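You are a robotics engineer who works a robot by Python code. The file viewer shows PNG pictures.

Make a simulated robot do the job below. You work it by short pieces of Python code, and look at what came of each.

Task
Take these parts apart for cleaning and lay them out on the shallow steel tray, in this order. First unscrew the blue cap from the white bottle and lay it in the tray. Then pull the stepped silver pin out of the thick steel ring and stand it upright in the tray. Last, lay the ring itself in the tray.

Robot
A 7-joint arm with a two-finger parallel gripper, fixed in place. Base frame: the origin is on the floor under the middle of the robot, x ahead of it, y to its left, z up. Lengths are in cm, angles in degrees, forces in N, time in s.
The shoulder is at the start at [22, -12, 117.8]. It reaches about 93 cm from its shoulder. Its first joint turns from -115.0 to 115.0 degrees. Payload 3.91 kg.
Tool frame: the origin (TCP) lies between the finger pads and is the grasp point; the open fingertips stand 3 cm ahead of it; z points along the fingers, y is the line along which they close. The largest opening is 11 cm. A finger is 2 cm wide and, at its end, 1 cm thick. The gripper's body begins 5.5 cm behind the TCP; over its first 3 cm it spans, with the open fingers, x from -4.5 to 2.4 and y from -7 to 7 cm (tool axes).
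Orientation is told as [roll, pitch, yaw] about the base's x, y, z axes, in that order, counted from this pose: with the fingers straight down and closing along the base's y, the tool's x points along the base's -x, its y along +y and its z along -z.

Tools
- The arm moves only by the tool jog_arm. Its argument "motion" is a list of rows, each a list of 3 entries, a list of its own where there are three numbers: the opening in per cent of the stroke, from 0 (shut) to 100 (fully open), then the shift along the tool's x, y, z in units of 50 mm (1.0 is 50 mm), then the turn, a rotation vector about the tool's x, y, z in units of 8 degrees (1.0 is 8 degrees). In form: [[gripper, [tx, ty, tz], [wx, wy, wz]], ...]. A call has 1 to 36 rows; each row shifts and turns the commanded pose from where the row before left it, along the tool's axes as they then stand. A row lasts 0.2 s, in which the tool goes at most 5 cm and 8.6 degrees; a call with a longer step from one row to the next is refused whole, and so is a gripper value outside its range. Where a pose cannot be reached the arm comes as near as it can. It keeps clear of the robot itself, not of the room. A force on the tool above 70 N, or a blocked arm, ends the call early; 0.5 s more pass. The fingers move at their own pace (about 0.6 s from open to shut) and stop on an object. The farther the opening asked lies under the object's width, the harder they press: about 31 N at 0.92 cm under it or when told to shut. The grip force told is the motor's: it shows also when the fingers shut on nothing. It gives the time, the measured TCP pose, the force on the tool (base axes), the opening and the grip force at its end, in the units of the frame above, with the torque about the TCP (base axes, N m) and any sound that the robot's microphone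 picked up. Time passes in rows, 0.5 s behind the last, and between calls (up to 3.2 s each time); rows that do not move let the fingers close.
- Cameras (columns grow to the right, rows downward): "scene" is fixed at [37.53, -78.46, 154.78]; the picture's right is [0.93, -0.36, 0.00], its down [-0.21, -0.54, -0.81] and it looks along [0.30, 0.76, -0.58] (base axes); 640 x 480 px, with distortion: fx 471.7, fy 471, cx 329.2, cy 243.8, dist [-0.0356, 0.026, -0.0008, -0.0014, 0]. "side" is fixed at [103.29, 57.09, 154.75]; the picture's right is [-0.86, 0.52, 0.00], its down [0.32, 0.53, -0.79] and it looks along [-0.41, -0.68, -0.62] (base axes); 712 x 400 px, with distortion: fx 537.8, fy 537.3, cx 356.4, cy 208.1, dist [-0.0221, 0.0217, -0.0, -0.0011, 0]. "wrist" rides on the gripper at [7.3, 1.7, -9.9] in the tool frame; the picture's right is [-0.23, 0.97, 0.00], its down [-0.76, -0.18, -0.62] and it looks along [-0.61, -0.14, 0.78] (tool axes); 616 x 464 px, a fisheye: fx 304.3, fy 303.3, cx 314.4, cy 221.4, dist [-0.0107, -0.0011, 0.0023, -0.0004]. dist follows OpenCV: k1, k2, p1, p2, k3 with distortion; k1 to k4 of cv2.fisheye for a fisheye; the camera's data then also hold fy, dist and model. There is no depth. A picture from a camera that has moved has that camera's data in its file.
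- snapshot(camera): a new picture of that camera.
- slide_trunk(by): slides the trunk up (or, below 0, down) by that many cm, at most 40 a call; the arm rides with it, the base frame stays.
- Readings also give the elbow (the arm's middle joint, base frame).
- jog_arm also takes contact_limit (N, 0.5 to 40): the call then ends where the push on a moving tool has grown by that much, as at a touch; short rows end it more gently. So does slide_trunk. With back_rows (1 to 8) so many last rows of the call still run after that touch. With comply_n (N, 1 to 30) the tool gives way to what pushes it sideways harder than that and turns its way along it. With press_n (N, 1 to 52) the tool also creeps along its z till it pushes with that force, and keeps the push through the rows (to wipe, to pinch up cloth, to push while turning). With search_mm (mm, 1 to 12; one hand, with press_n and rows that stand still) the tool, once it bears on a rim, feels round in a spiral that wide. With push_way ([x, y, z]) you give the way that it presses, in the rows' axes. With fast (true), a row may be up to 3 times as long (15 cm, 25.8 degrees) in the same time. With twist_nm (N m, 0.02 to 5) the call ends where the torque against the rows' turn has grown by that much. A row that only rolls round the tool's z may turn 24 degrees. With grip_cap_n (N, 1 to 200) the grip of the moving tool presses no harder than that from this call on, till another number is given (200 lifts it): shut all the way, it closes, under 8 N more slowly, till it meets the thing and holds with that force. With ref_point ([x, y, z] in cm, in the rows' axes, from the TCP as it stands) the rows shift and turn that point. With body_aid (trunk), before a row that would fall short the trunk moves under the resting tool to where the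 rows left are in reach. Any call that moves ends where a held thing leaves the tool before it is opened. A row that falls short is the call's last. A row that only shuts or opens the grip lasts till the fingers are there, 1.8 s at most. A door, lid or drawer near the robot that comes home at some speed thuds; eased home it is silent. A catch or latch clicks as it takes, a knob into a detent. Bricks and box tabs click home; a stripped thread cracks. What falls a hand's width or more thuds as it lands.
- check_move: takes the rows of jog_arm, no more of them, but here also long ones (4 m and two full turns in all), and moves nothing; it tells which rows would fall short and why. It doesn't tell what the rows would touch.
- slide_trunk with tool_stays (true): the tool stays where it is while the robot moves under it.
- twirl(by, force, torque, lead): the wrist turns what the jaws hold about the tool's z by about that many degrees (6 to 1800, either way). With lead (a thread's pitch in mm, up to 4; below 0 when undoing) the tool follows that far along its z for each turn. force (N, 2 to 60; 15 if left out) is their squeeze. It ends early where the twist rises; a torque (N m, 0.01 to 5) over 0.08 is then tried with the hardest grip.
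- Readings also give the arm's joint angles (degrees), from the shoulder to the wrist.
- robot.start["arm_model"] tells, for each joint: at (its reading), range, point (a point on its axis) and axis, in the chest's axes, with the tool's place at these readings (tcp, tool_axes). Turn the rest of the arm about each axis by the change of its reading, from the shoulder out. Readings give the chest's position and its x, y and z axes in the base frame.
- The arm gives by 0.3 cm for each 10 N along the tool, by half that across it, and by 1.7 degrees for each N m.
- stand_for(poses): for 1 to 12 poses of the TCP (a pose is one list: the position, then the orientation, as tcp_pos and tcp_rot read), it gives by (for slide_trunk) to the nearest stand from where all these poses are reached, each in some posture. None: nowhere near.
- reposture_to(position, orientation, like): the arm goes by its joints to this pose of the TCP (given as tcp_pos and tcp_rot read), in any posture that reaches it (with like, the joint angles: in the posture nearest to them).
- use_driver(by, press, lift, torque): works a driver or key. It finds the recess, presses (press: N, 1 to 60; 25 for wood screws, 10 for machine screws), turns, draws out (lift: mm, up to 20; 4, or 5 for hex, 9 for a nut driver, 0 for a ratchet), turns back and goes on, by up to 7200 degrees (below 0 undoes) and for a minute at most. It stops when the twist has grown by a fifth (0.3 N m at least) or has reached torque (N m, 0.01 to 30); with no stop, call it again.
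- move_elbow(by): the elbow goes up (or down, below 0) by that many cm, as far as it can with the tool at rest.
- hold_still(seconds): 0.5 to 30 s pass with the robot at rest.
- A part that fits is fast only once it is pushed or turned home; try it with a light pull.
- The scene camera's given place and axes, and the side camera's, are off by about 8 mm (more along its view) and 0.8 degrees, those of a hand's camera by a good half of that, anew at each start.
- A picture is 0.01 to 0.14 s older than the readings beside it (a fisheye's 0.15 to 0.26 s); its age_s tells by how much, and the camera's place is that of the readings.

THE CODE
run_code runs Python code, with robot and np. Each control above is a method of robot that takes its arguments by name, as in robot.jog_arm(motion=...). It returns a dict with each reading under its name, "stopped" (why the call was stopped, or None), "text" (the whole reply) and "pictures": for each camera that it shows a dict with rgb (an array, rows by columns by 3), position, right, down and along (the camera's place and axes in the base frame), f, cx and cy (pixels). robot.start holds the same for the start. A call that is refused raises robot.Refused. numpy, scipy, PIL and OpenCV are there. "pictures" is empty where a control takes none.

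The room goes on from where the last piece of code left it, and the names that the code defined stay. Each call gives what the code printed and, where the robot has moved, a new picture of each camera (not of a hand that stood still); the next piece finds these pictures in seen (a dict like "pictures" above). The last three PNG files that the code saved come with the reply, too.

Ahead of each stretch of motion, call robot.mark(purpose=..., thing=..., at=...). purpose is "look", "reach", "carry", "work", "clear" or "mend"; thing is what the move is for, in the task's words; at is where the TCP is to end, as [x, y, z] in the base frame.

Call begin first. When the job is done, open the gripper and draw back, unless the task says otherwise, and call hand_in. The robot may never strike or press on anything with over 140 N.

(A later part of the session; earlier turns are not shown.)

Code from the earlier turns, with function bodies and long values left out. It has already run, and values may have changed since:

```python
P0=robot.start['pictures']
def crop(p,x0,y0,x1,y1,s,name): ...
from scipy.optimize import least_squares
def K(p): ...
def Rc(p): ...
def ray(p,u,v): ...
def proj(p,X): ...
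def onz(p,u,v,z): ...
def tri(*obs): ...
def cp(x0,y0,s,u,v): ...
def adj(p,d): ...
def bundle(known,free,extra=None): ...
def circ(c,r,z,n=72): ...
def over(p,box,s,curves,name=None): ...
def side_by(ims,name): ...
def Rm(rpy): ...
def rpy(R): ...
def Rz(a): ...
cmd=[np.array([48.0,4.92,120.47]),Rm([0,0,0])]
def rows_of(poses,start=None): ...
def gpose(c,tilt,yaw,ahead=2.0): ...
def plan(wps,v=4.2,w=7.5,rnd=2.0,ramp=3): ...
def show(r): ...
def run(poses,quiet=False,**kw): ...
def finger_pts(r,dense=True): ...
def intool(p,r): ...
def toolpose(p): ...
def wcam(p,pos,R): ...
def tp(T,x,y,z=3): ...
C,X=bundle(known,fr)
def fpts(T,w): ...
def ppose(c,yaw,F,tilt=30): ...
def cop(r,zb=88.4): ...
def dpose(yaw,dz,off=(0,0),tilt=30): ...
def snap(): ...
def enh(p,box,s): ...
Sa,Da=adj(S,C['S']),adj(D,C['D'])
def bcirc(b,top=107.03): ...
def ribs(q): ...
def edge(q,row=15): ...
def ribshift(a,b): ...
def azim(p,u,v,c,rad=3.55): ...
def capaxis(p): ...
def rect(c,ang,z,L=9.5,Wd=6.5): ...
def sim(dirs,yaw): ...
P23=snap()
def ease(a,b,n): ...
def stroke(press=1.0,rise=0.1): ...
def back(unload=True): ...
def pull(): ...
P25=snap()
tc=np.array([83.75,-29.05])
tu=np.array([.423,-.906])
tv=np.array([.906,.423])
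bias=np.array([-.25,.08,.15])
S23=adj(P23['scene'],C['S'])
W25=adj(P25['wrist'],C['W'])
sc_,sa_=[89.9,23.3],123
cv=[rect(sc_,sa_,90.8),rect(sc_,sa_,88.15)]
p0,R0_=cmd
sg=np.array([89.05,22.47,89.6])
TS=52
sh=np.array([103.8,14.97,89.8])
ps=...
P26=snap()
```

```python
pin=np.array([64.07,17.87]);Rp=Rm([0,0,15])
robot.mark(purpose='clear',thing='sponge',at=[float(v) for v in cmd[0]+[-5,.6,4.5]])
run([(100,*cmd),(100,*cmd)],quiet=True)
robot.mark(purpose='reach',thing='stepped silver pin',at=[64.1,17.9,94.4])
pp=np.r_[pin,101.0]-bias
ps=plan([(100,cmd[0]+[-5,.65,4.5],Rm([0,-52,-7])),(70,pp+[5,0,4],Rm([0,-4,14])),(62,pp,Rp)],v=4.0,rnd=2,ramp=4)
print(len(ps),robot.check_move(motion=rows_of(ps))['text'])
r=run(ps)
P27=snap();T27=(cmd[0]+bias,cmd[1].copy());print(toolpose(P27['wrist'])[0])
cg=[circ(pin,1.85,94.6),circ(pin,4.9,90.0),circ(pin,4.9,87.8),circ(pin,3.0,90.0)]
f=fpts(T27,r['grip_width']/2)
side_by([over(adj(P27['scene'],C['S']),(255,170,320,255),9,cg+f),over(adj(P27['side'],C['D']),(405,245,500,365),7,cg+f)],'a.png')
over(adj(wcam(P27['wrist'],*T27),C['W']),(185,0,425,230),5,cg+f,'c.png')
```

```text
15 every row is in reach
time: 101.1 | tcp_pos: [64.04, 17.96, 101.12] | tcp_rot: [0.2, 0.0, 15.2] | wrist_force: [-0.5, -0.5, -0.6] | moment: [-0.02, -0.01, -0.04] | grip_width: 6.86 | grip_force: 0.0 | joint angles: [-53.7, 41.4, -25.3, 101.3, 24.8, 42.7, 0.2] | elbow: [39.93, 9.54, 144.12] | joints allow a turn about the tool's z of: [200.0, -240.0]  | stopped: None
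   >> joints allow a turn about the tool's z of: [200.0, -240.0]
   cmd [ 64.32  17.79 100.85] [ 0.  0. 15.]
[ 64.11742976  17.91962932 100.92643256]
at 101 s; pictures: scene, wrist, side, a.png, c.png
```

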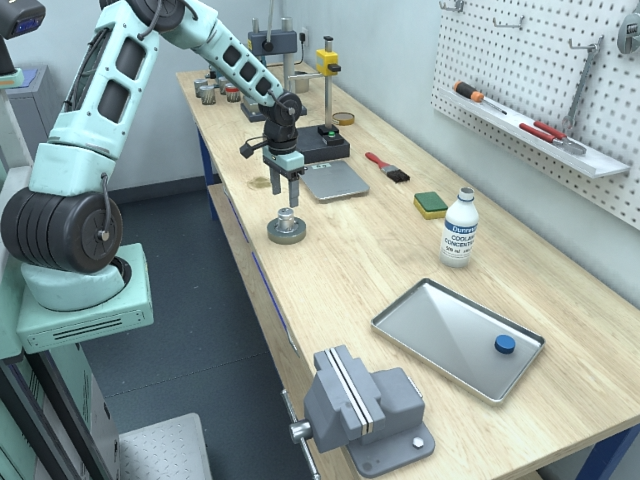

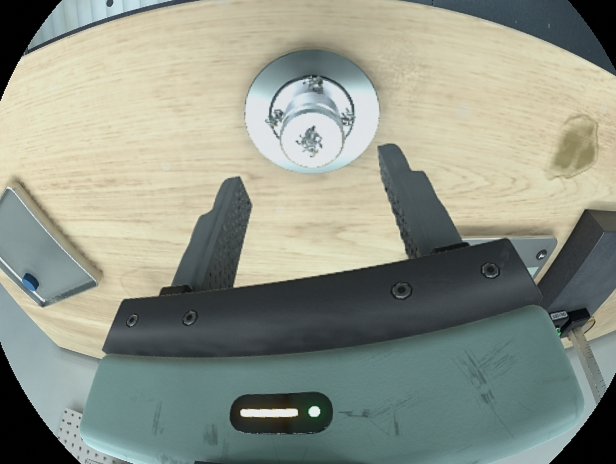

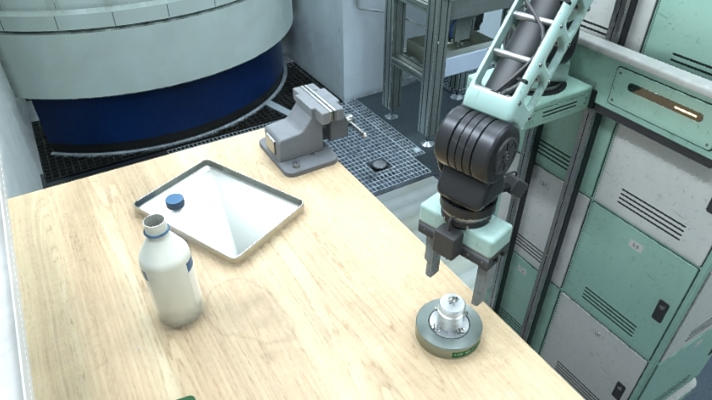

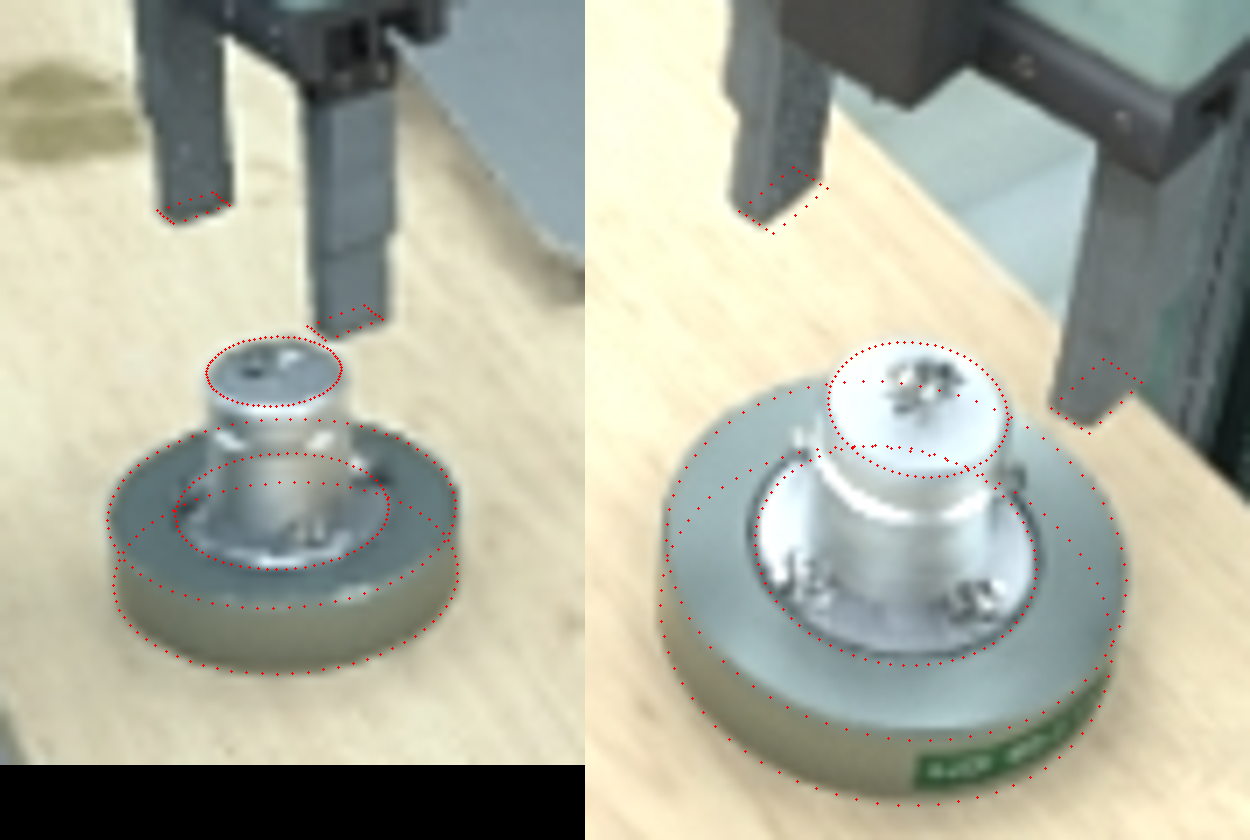

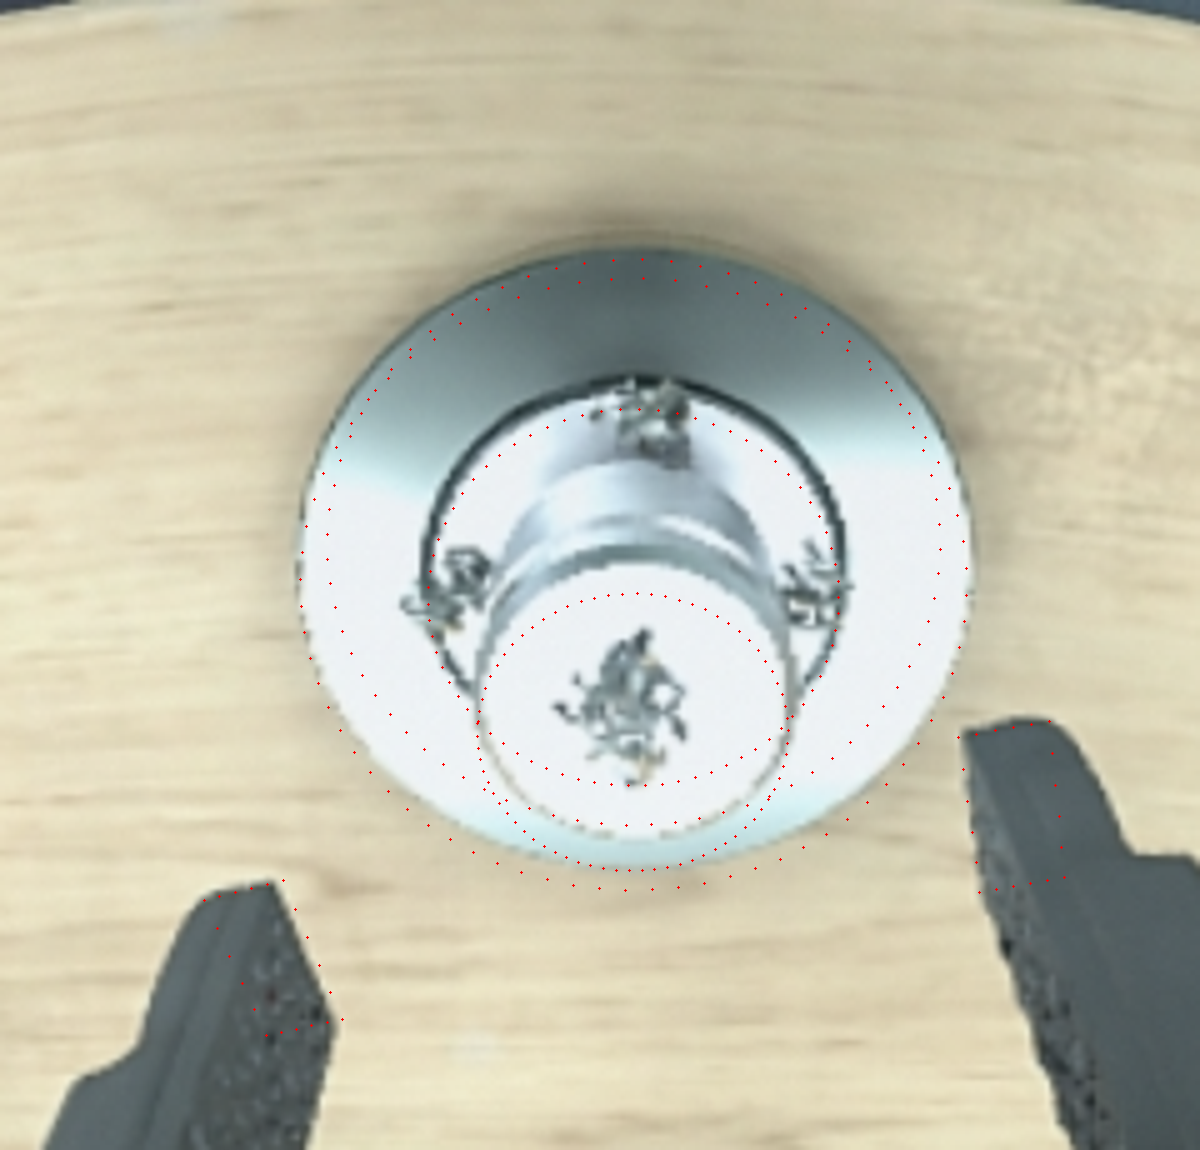

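```python
pin=np.array([63.73,17.86]);pg=np.r_[pin,94.5]-bias
robot.mark(purpose='reach',thing='stepped silver pin',at=[63.73,17.86,94.5])
ps=plan([(54,pg,Rp)],v=2.2,ramp=2)+[(54,pg,Rp),(0,pg,Rp),(0,pg,Rp),(0,pg,Rp)]
r=run(ps)
F=np.array(r['mean force'])
if np.hypot(*F[:2])<2.0:
    robot.mark(purpose='work',thing='stepped silver pin',at=[63.73,17.86,98.5])
    r=run([(0,pg+[0,0,h],Rp) for h in(.2,.5,.9,1.3,1.5,1.5,1.5)])
P28=snap()
side_by([over(adj(P28['scene'],C['S']),(255,170,320,255),9,cg[1:3]),over(adj(P28['side'],C['D']),(405,245,500,365),7,cg[1:3])],'a.png')
```

```text
time: 103.5 | tcp_pos: [63.74, 17.92, 94.47] | tcp_rot: [-0.1, -0.2, 15.2] | wrist_force: [0.7, 1.2, 1.1] | mean force: [0.18, 0.63, 0.11] | moment: [-0.02, -0.07, -0.01] | grip_width: 3.94 | grip_force: 30.9 | joint angles: [-52.3, 48.2, -22.8, 102.1, 29.4, 35.5, -3.2] | elbow: [42.17, 11.42, 140.7] | joints allow a turn about the tool's z of: [200.0, -240.0]  | stopped: None
   >> mean force: [0.18, 0.63, 0.11]
   >> joints allow a turn about the tool's z of: [200.0, -240.0]
   cmd [63.98 17.78 94.35] [ 0.  0. 15.]
time: 105.0 | tcp_pos: [63.74, 17.88, 95.96] | tcp_rot: [-0.2, -0.1, 15.2] | wrist_force: [0.9, -1.0, -3.4] | mean force: [0.9, -0.93, -3.74] | moment: [-0.02, -0.02, -0.02] | grip_width: 3.94 | grip_force: 31.2 | joint angles: [-52.9, 46.5, -23.6, 102.2, 28.5, 37.1, -2.4] | elbow: [41.49, 10.97, 141.55] | joints allow a turn about the tool's z of: [200.0, -240.0]  | stopped: None
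   >> mean force: [0.9, -0.93, -3.74]
   >> joints allow a turn about the tool's z of: [200.0, -240.0]
   cmd [63.98 17.78 95.85] [ 0.  0. 15.]
at 105 s; pictures: scene, wrist, side, a.png
```

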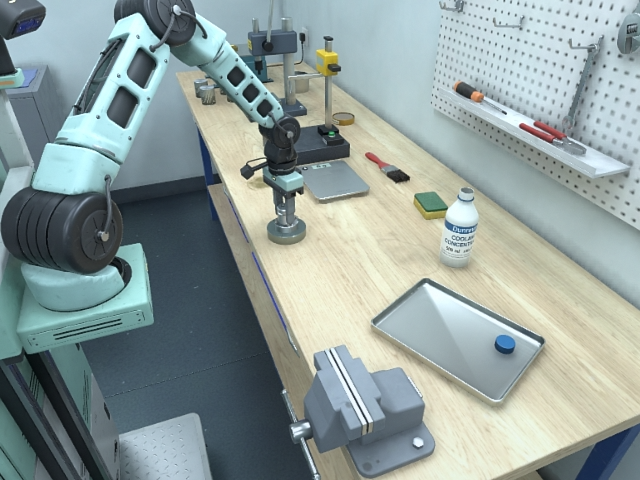

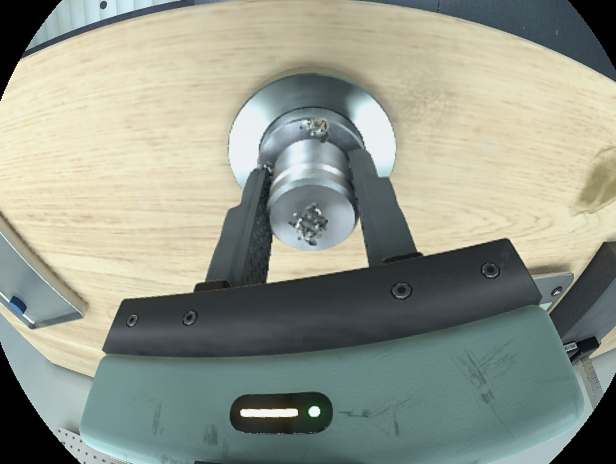

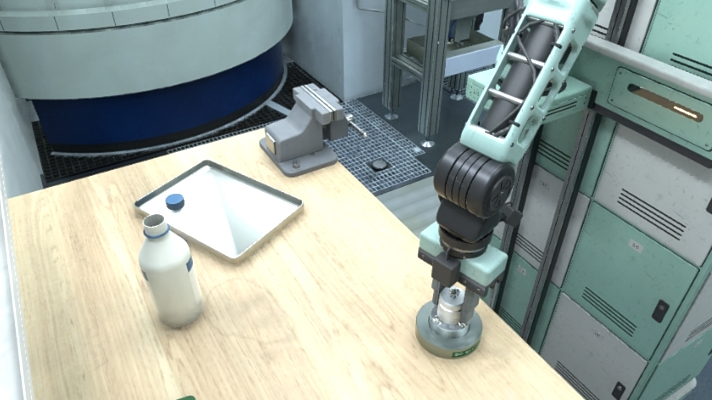

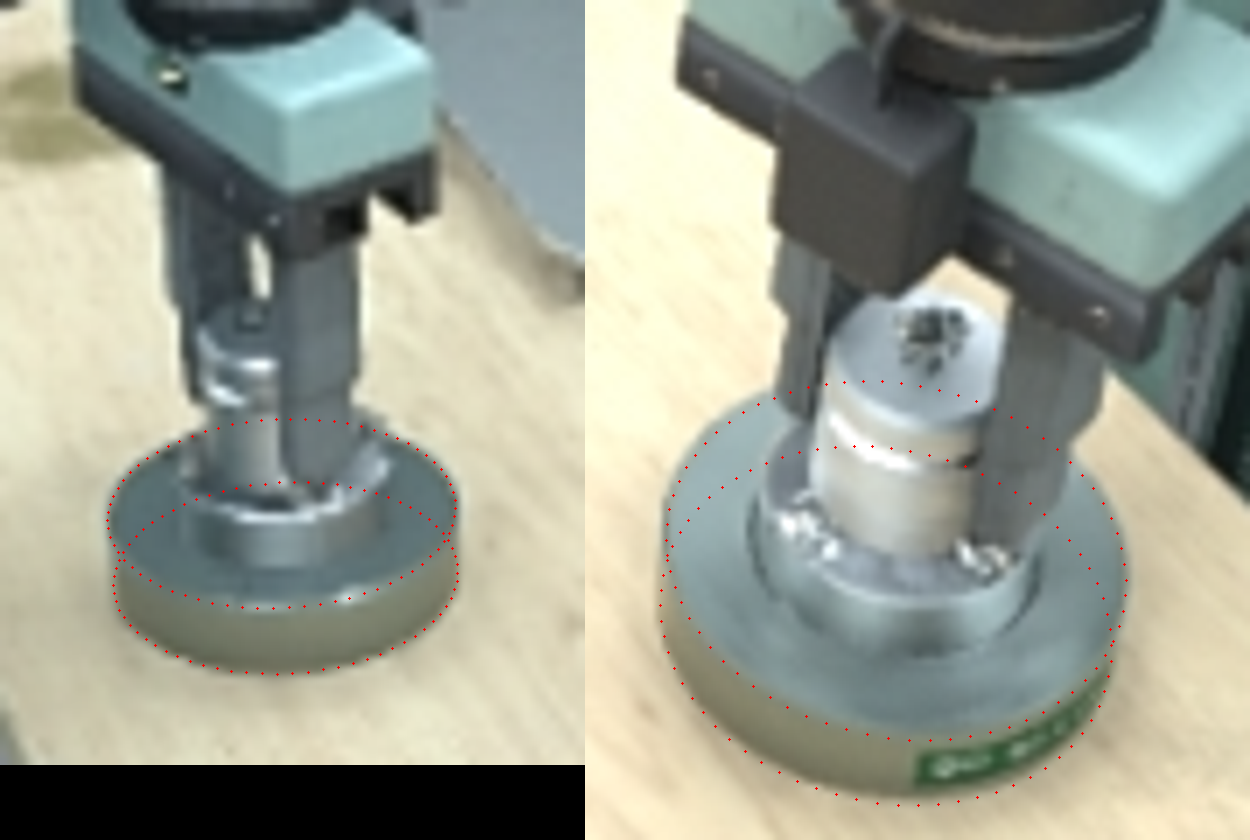

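```python
pt=np.r_[tc+5.8*tu-3.7*tv,94.95]-bias;Rt=Rm([0,0,0])
robot.mark(purpose='carry',thing='stepped silver pin',at=[float(v) for v in pt+bias])
ps=[(0,pg+[0,0,h],Rp) for h in(1.8,2.3,3.0,3.9)]
save=list(cmd);cmd[:]=ps[-1][1:]
ps+=plan([(0,pg+[1,-2.5,7],Rp),(0,pt+[-.3,1,6],Rt),(0,pt+[0,0,.9],Rt)],v=3.8,rnd=2,ramp=4)
cmd[:]=save
print(len(ps),robot.check_move(motion=rows_of(ps))['text'])
r=run(ps)
ps=[(0,pt+[0,0,h],Rt) for h in np.arange(.7,-1.1,-.2)]
r=run(ps,contact_limit=4)
```

```text
25 every row is in reach
time: 111.0 | tcp_pos: [82.95, -35.95, 95.79] | tcp_rot: [0.0, -0.4, -0.1] | wrist_force: [-1.3, 0.0, -3.5] | moment: [0.01, 0.02, 0.01] | grip_width: 3.94 | grip_force: 30.9 | joint angles: [8.0, 64.1, -27.5, 63.9, 29.4, 58.1, -37.2] | elbow: [57.26, -18.83, 131.62] | joints allow a turn about the tool's z of: [220.0, -170.0]  | stopped: None
   >> joints allow a turn about the tool's z of: [220.0, -170.0]
   cmd [ 83.1  -35.95  95.7 ] [0. 0. 0.]
time: 113.0 | tcp_pos: [82.94, -35.83, 94.92] | tcp_rot: [0.0, -0.4, -0.1] | wrist_force: [-1.1, 0.7, -2.0] | moment: [0.03, 0.03, 0.01] | grip_width: 3.94 | grip_force: 30.4 | joint angles: [8.3, 64.9, -27.1, 63.7, 29.5, 57.3, -37.2] | elbow: [57.56, -19.0, 131.14] | joints allow a turn about the tool's z of: [220.0, -170.0]  | stopped: stopped in row 8: the force on the tool changed by as much as was asked; the commanded pose now lies on the row's line, as far along as the tool got
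   >> joints allow a turn about the tool's z of: [220.0, -170.0]
   >> stopped in row 8: the force on the tool changed by as much as was asked; the commanded pose now lies on the row's line, as far along as the tool got
   cmd [ 82.94 -35.83  94.92] [ 0.  -0.4 -0.1]
at 113 s; pictures: scene, wrist, side
```

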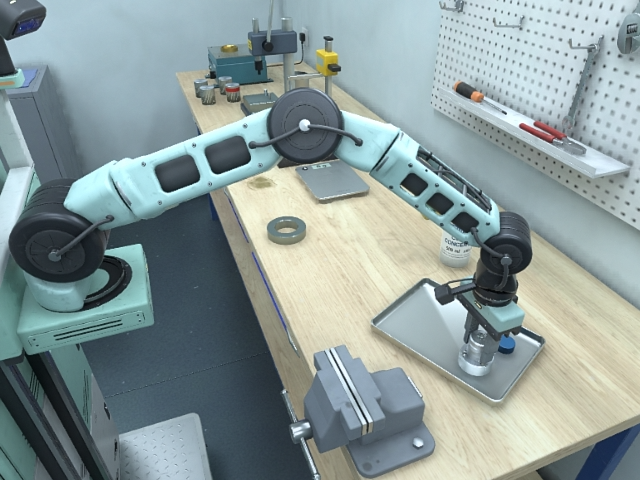

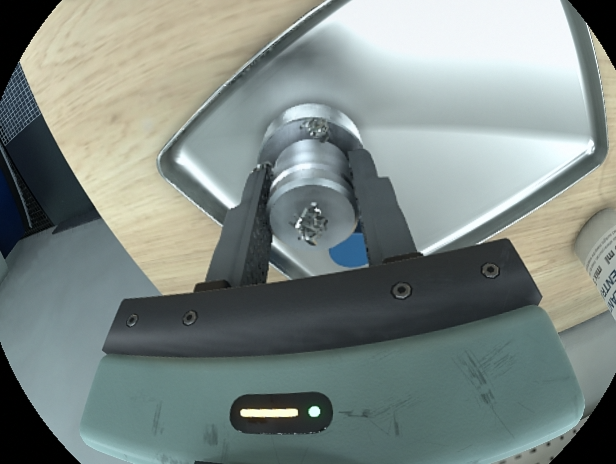

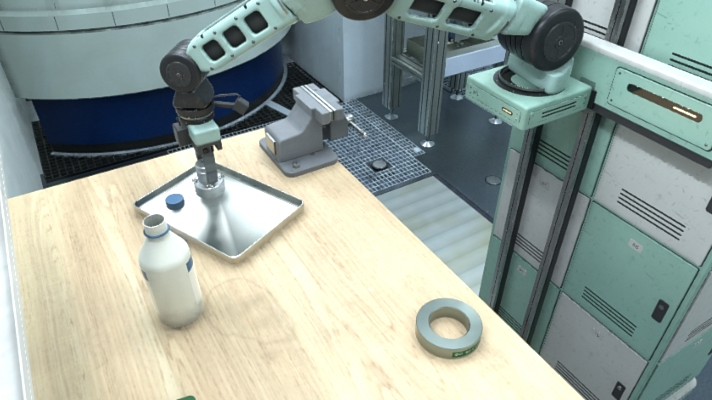

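```python
cmd[:]=[np.array([pt[0],pt[1],94.8]),Rt];p0=cmd[0].copy()
robot.mark(purpose='clear',thing='stepped silver pin',at=[float(v) for v in p0+[0,0,7]])
run([(60,p0,Rt),(60,p0,Rt)],quiet=True)
rg=np.r_[63.75,17.9,91.2]-bias
robot.mark(purpose='reach',thing='thick steel ring',at=[63.75,17.9,91.2])
ps=plan([(62,p0+[0,0,8],Rt),(100,rg+[0.5,-1.5,9],Rp),(100,rg+[0,0,3.0],Rp)],v=4.0,rnd=1.7,ramp=4)
print(len(ps),robot.check_move(motion=rows_of(ps))['text'])
r=run(ps)
P29=snap();T29=(cmd[0]+bias,cmd[1].copy());print(toolpose(P29['wrist'])[0])
rr=[63.75,17.9];cg=[circ(rr,4.9,90.0),circ(rr,4.9,87.8),circ(rr,3.05,90.0)]
f=fpts(T29,r['grip_width']/2)
side_by([over(adj(P29['scene'],C['S']),(250,180,325,255),9,cg+f),over(adj(P29['side'],C['D']),(400,265,505,370),7,cg+f)],'a.png')
over(adj(wcam(P29['wrist'],*T29),C['W']),(170,40,460,260),4,cg+f,'c.png')
```

```text
22 every row is in reach
time: 119.4 | tcp_pos: [63.66, 17.85, 94.14] | tcp_rot: [-0.3, -0.1, 14.9] | wrist_force: [-0.1, 0.1, -0.4] | moment: [0.02, 0.02, -0.01] | grip_width: 10.98 | grip_force: 0.1 | joint angles: [-51.6, 48.3, -21.7, 102.1, 28.1, 35.0, -1.7] | elbow: [42.05, 11.32, 140.49] | joints allow a turn about the tool's z of: [200.0, -240.0]  | stopped: None
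   >> joints allow a turn about the tool's z of: [200.0, -240.0]
   cmd [64.   17.82 94.05] [ 0.  0. 15.]
[63.66343768 17.82556112 93.90327781]
at 119 s; pictures: scene, wrist, side, a.png, c.png
```

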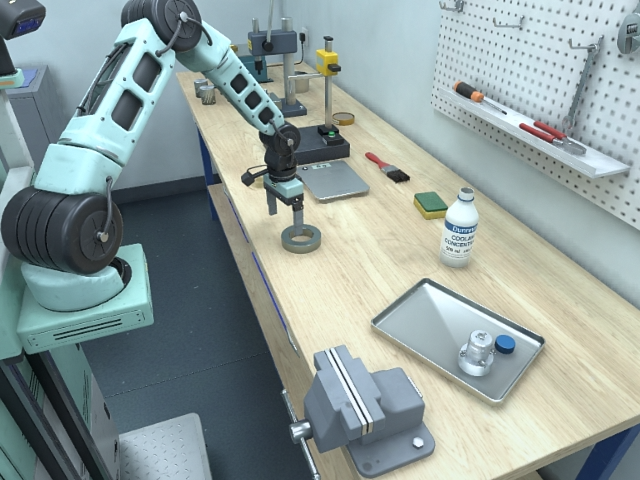

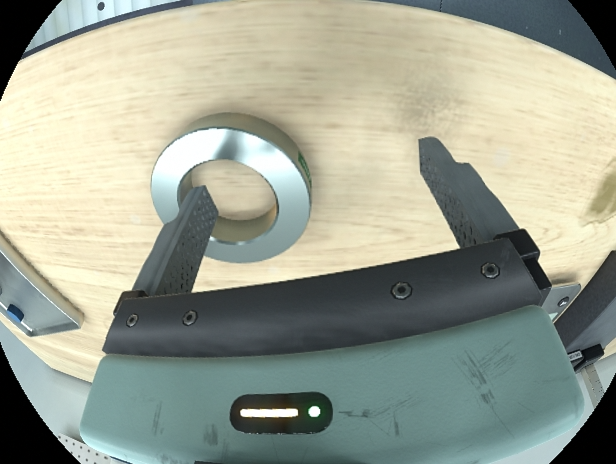

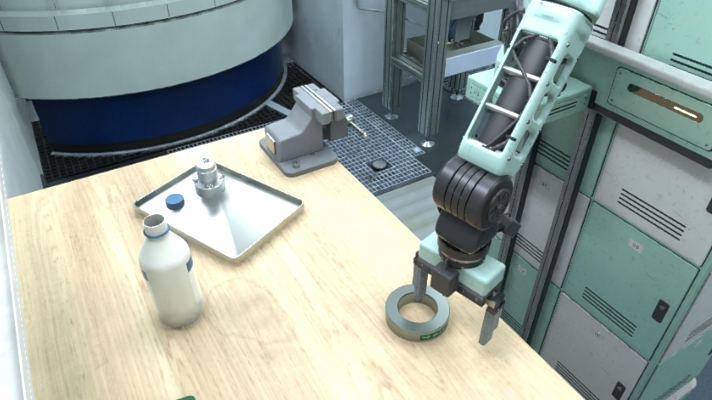

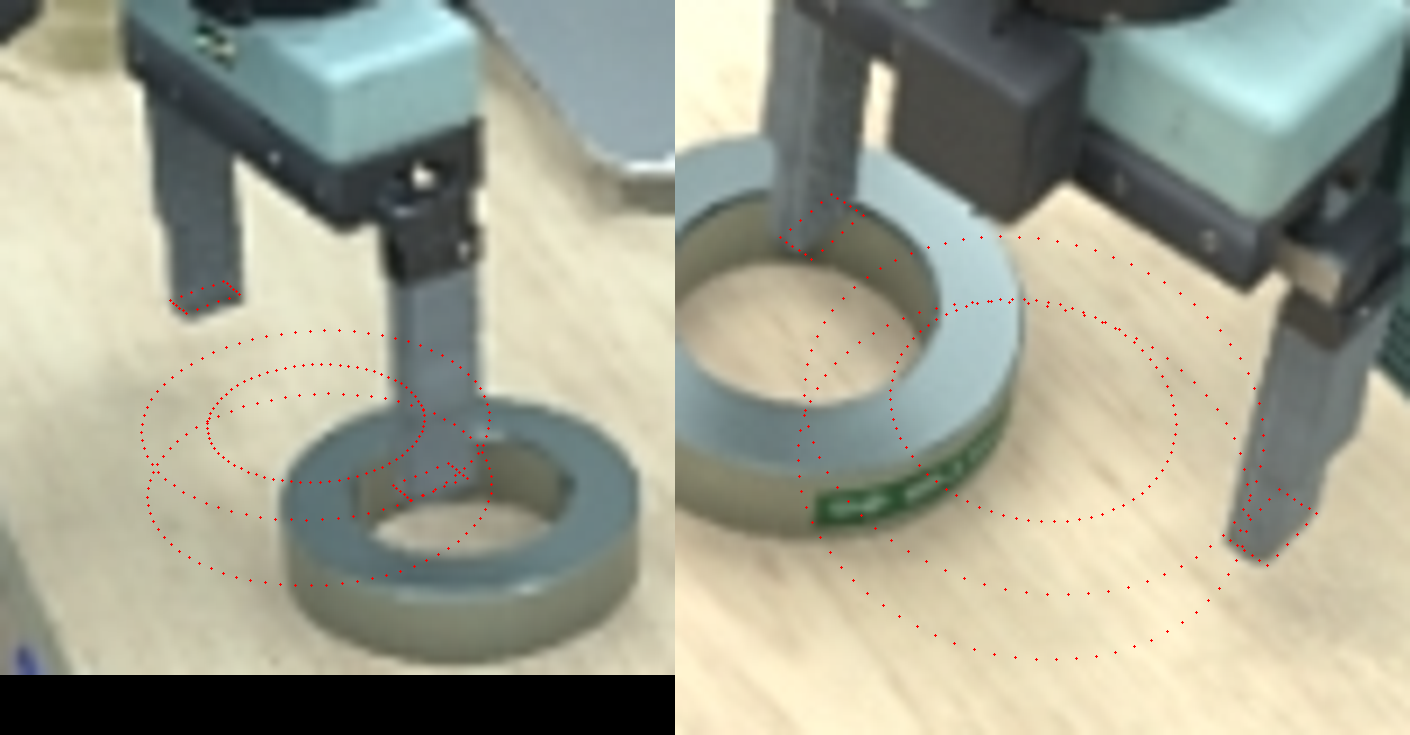

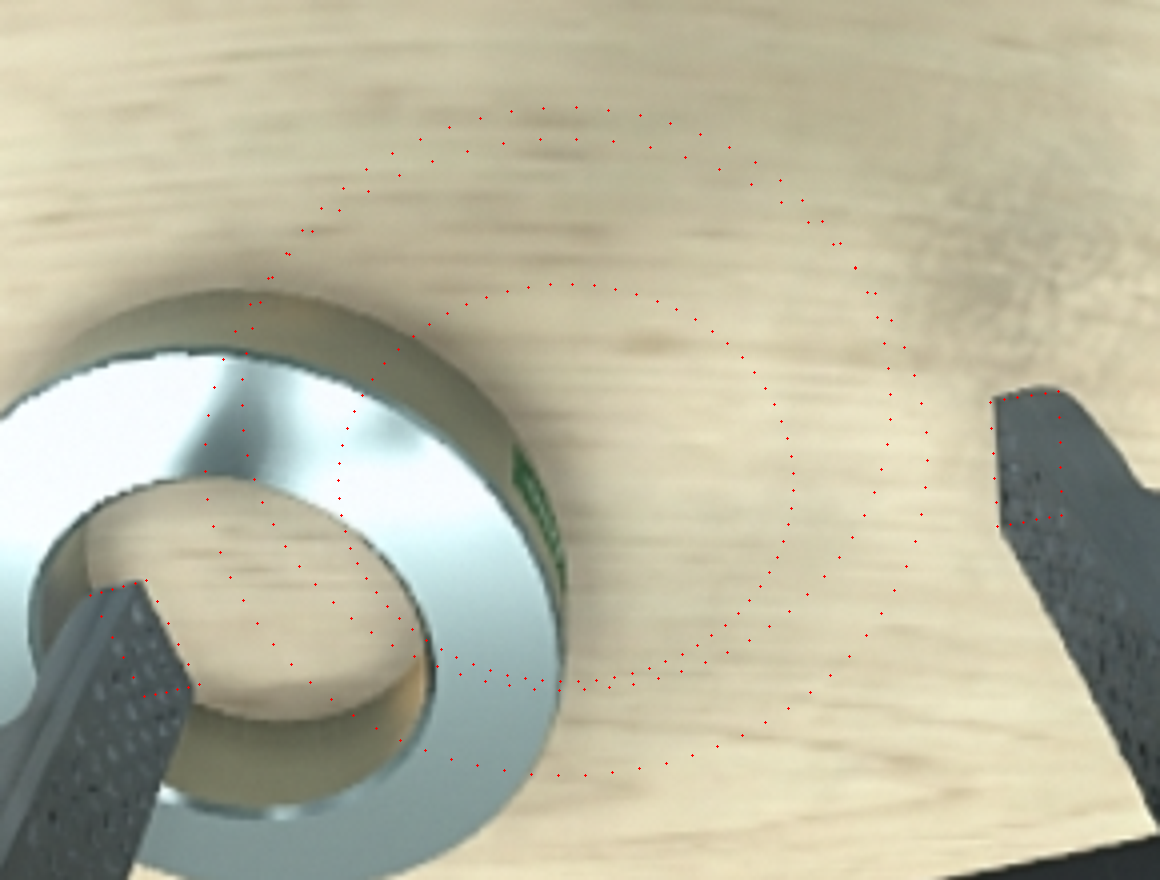

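```python
W29=adj(wcam(P29['wrist'],np.array([63.7,17.87,94.1]),Rp),C['W'])
pts=[cp(170,40,4,*q) for q in ((0,412),(90,364),(190,352),(300,372),(400,420),(480,490),(540,580),(560,660),(550,740),(510,810),(450,858))]+[(151,185),(245,262)]
inner=[cp(170,40,4,*q) for q in ((30,610),(70,530),(150,486),(230,477),(320,510),(395,580),(435,670),(410,755),(340,808),(270,820),(190,805))]
def cfit(p,pts,z):
    Q=np.array([onz(p,*q,z)[:2] for q in pts]);s=least_squares(lambda x:np.linalg.norm(Q-x[:2],axis=1)-x[2],[*Q.mean(0),4]);return s.x.round(2),np.abs(s.fun).max().round(2)
print(cfit(W29,pts,90.0),cfit(W29,inner,90.0))
rr=cfit(W29,pts,90.0)[0][:2];cg=[circ(rr,4.9,90.0),circ(rr,4.9,87.8),circ(rr,3.05,90.0)]
P30=snap()
side_by([over(adj(P30['scene'],C['S']),(260,190,335,265),9,cg+f),over(adj(P30['side'],C['D']),(375,255,480,360),7,cg+f)],'a.png')
over(W29,(130,90,340,280),5,cg,'c.png')
```

```text
(array([66.49, 12.85,  4.99]), np.float64(0.13)) (array([66.48, 12.88,  3.15]), np.float64(0.08))
at 119 s; pictures: a.png, c.png
```

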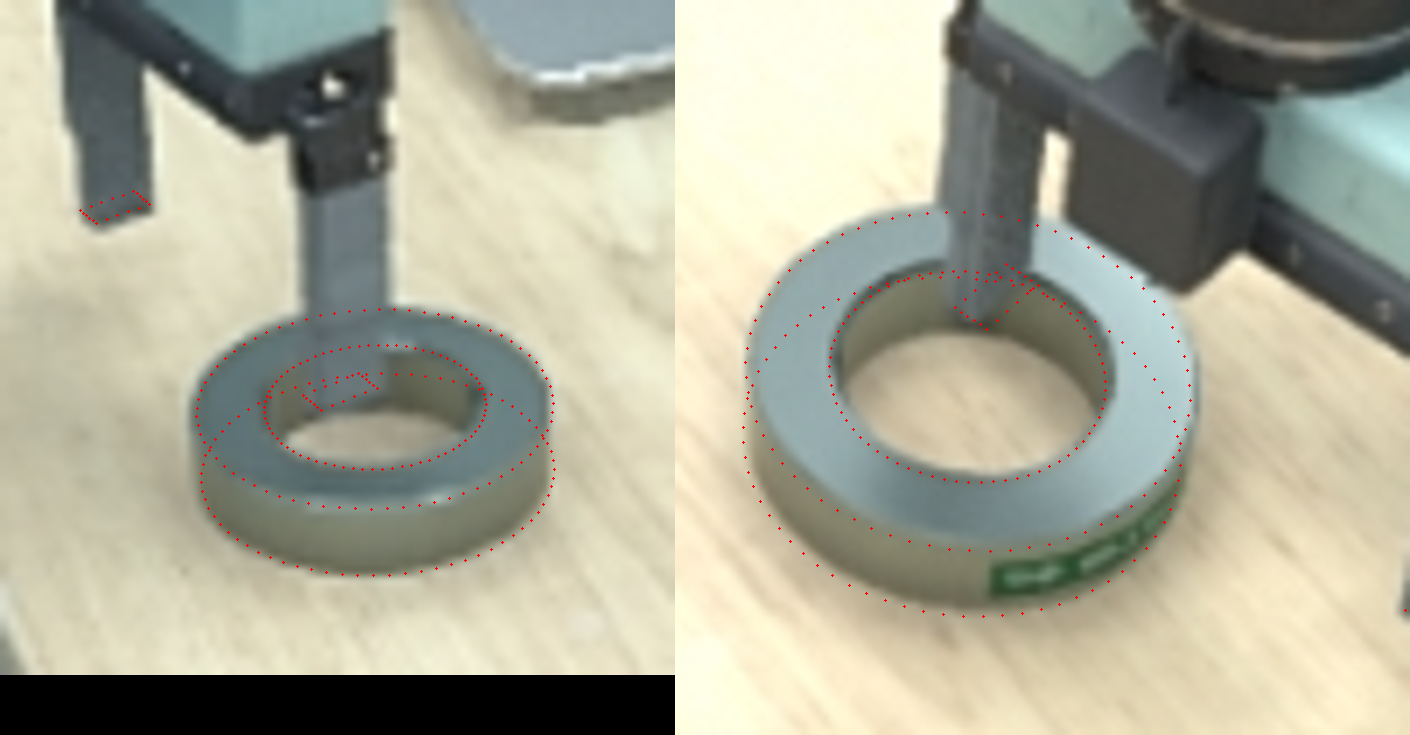

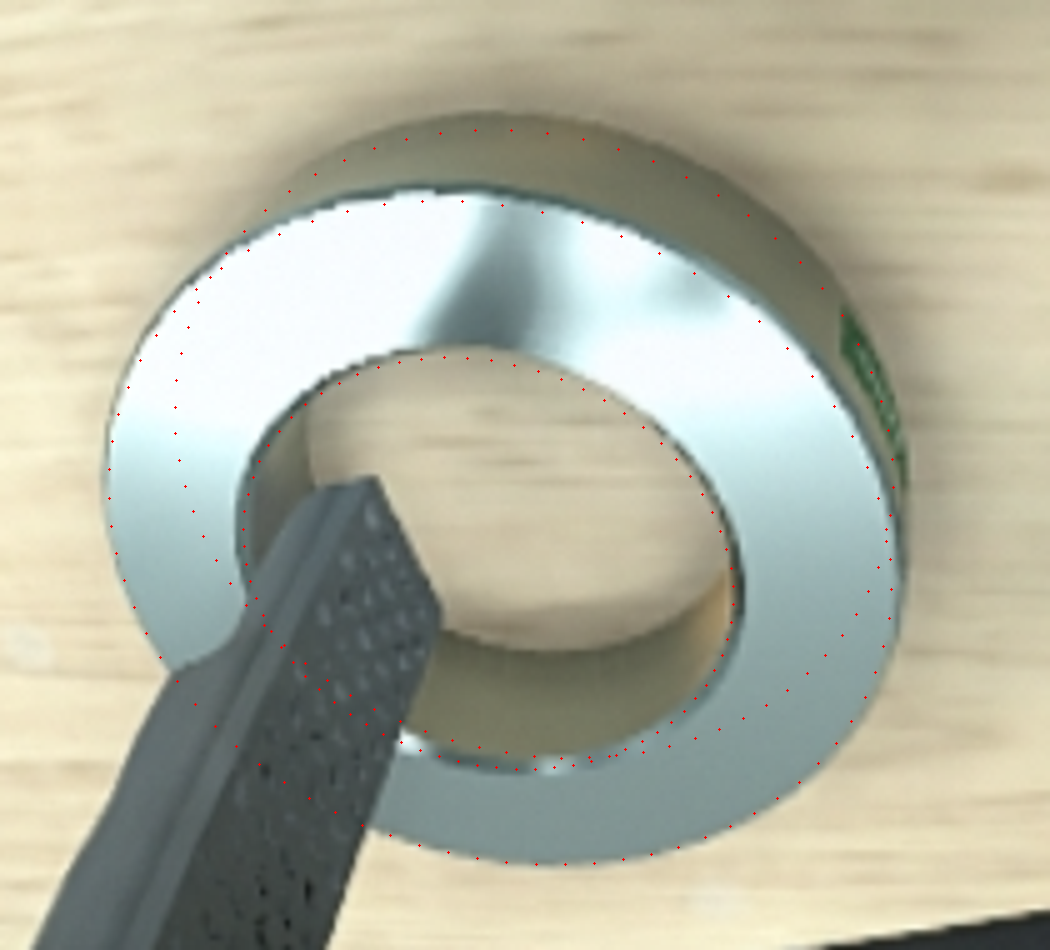

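```python
bias=np.array([-.3,.05,.05]);rg=np.r_[66.45,12.85,91.2]-bias
robot.mark(purpose='reach',thing='thick steel ring',at=[66.45,12.85,91.2])
r=run(plan([(100,rg+[0,0,2.7],Rp)],v=2.2,ramp=2),quiet=True)
r=run([(100,rg+[0,0,h],Rp) for h in(2.3,1.8,1.3,.8,.35,0)],contact_limit=6)
```

```text
time: 122.5 | tcp_pos: [66.37, 12.82, 91.14] | tcp_rot: [-0.3, -0.1, 14.9] | wrist_force: [0.1, -0.1, -0.3] | moment: [-0.01, -0.01, -0.01] | grip_width: 10.98 | grip_force: 0.0 | joint angles: [-43.8, 51.1, -19.7, 102.4, 29.4, 31.5, -9.4] | elbow: [45.88, 9.45, 138.96] | joints allow a turn about the tool's z of: [210.0, -240.0]  | stopped: None
   >> joints allow a turn about the tool's z of: [210.0, -240.0]
   cmd [66.75 12.8  91.15] [ 0.  0. 15.]
at 123 s; pictures: scene, wrist, side
```

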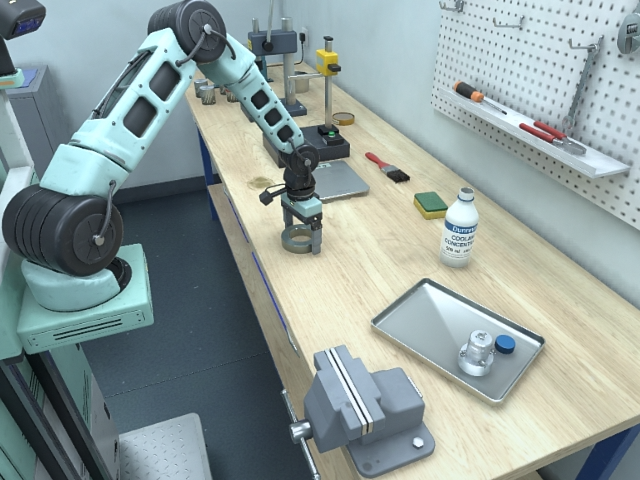

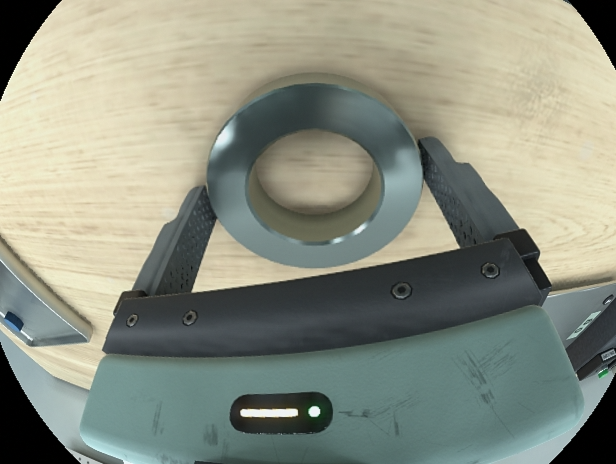

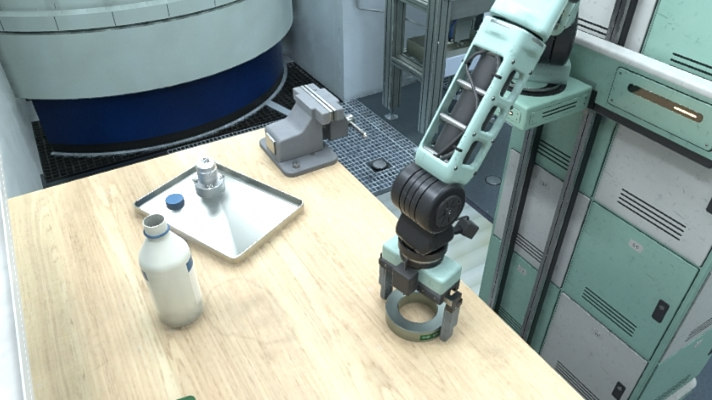

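```python
r=run([(0,rg,Rp),(0,rg,Rp)])
assert 9.4<r['grip_width']<10.2
rt=np.r_[tc-5.8*tu+0.3*tv,91.6]-bias;Rr=Rm([0,0,-20])
robot.mark(purpose='carry',thing='thick steel ring',at=[float(v) for v in rt+bias])
ps=plan([(0,rg+[0.2,-.5,6.5],Rm([0,0,13])),(0,rt+[0,0.3,6.5],Rr),(0,rt+[0,0,1.0],Rr)],v=3.4,rnd=1.8,ramp=4)
print(len(ps),robot.check_move(motion=rows_of(ps))['text'])
r=run(ps)
```

```text
time: 123.6 | tcp_pos: [66.41, 12.84, 91.15] | tcp_rot: [0.0, 0.0, 15.0] | wrist_force: [-1.6, 1.6, 4.0] | mean force: [-0.68, 0.98, 1.49] | moment: [-0.48, -0.34, 0.02] | grip_width: 9.98 | grip_force: 31.3 | joint angles: [-43.6, 51.2, -19.5, 102.2, 29.5, 31.7, -9.6] | elbow: [46.29, 9.34, 139.0] | joints allow a turn about the tool's z of: [210.0, -240.0]  | stopped: None
   >> mean force: [-0.68, 0.98, 1.49]
   >> joints allow a turn about the tool's z of: [210.0, -240.0]
   cmd [66.75 12.8  91.15] [ 0.  0. 15.]
19 every row is in reach
time: 127.7 | tcp_pos: [81.64, -23.81, 92.52] | tcp_rot: [0.3, -0.3, -19.9] | wrist_force: [1.2, 0.1, -8.5] | moment: [-0.01, -0.01, -0.04] | grip_width: 9.98 | grip_force: 31.1 | joint angles: [-6.0, 61.5, -29.4, 78.5, 35.2, 48.8, -13.9] | elbow: [57.03, -10.07, 133.09] | joints allow a turn about the tool's z of: [200.0, -210.0]  | stopped: None
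   >> joints allow a turn about the tool's z of: [200.0, -210.0]
   cmd [ 81.87 -23.72  92.55] [  0.   0. -20.]
at 128 s; pictures: scene, wrist, side
```

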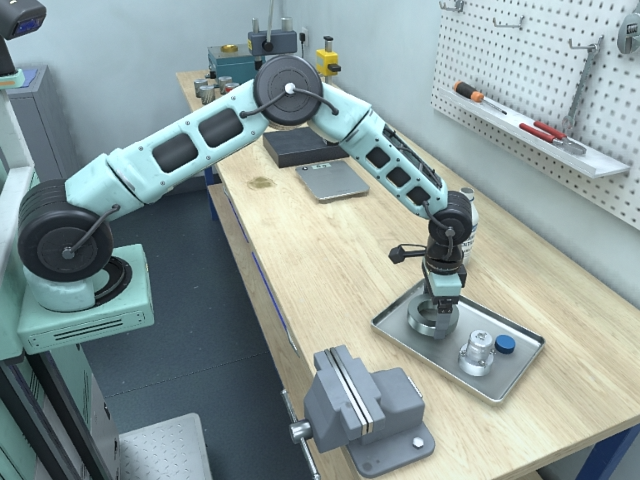

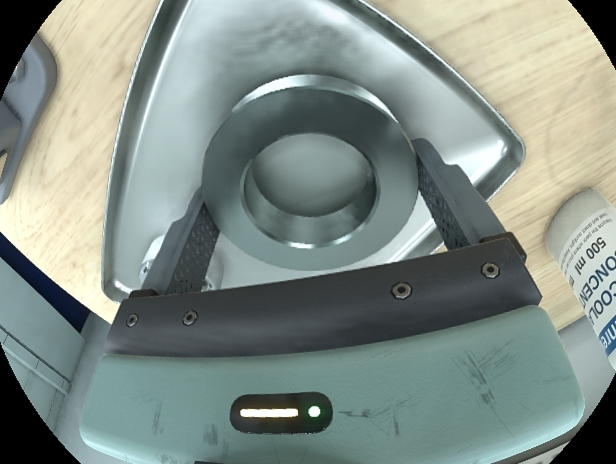

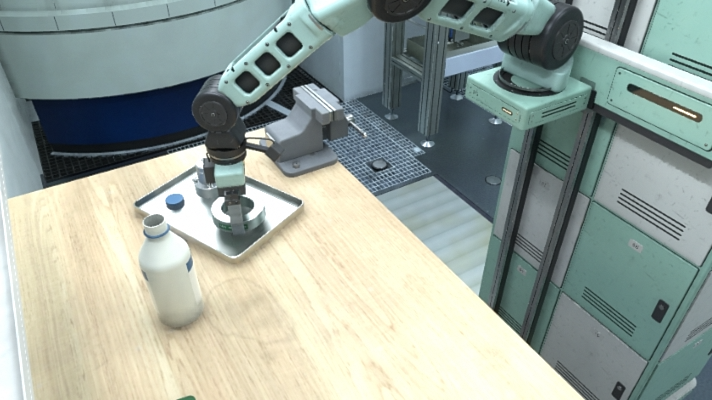

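```python
r=run([(0,rt+[0,0,h],Rr) for h in np.arange(.8,-1.3,-.2)],contact_limit=7)
assert r['stopped']
cmd[:]=[np.array([rt[0],rt[1],r['tcp_pos'][2]]),Rr];p0=cmd[0].copy()
end=np.array([66,-16,112.])
robot.mark(purpose='clear',thing='thick steel ring',at=[float(v) for v in end])
r=run([(100,p0,Rr),(100,p0,Rr)])
assert r['grip_width']>10.6
ps=plan([(100,p0+[0,0,11],Rr),(100,end,Rm([0,0,-10]))],v=3.4,rnd=2,ramp=4)
r=run(ps)
P31=snap()
crop(P31['scene'],360,170,560,415,4,'a.png');crop(P31['side'],120,145,320,345,5,'b.png')
side_by([over(q['scene'],(280,130,500,280),3,[]) for q in(P0,P31)],'c.png')
```

```text
time: 129.8 | tcp_pos: [81.77, -23.71, 91.52] | tcp_rot: [-0.1, -0.3, -19.9] | wrist_force: [-0.6, -0.1, -7.0] | moment: [-0.06, -0.02, 0.0] | grip_width: 9.98 | grip_force: 31.4 | joint angles: [-5.8, 62.6, -29.1, 77.9, 35.1, 48.3, -13.6] | elbow: [57.48, -10.61, 132.58] | joints allow a turn about the tool's z of: [200.0, -210.0]  | stopped: stopped in row 8: the force on the tool changed by as much as was asked; the commanded pose now lies on the row's line, as far along as the tool got
   >> joints allow a turn about the tool's z of: [200.0, -210.0]
   >> stopped in row 8: the force on the tool changed by as much as was asked; the commanded pose now lies on the row's line, as far along as the tool got
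   cmd [ 81.77 -23.71  91.52] [ -0.1  -0.3 -19.9]
time: 130.8 | tcp_pos: [81.76, -23.64, 91.6] | tcp_rot: [0.0, -0.2, -19.9] | wrist_force: [-0.4, -1.9, 0.1] | mean force: [-0.46, -0.21, -1.88] | moment: [-0.01, 0.01, 0.01] | grip_width: 11.01 | grip_force: 0.0 | joint angles: [-5.8, 62.7, -29.0, 77.6, 35.1, 48.4, -13.5] | elbow: [57.52, -10.19, 132.44] | joints allow a turn about the tool's z of: [200.0, -210.0]  | stopped: None
   >> mean force: [-0.46, -0.21, -1.88]
   >> joints allow a turn about the tool's z of: [200.0, -210.0]
   cmd [ 81.87 -23.72  91.52] [  0.   0. -20.]
time: 134.0 | tcp_pos: [65.75, -15.98, 112.27] | tcp_rot: [-0.2, -0.1, -9.8] | wrist_force: [0.1, -0.5, 0.3] | moment: [0.0, 0.02, 0.0] | grip_width: 11.01 | grip_force: 0.0 | joint angles: [-26.1, 22.9, -38.3, 112.9, 18.1, 50.0, -11.8] | elbow: [38.73, -6.54, 151.59] | joints allow a turn about the tool's z of: [230.0, -180.0]  | stopped: None
   >> joints allow a turn about the tool's z of: [230.0, -180.0]
   cmd [ 66. -16. 112.] [  0.   0. -10.]
at 134 s; pictures: scene, wrist, side, a.png, b.png, c.png
```

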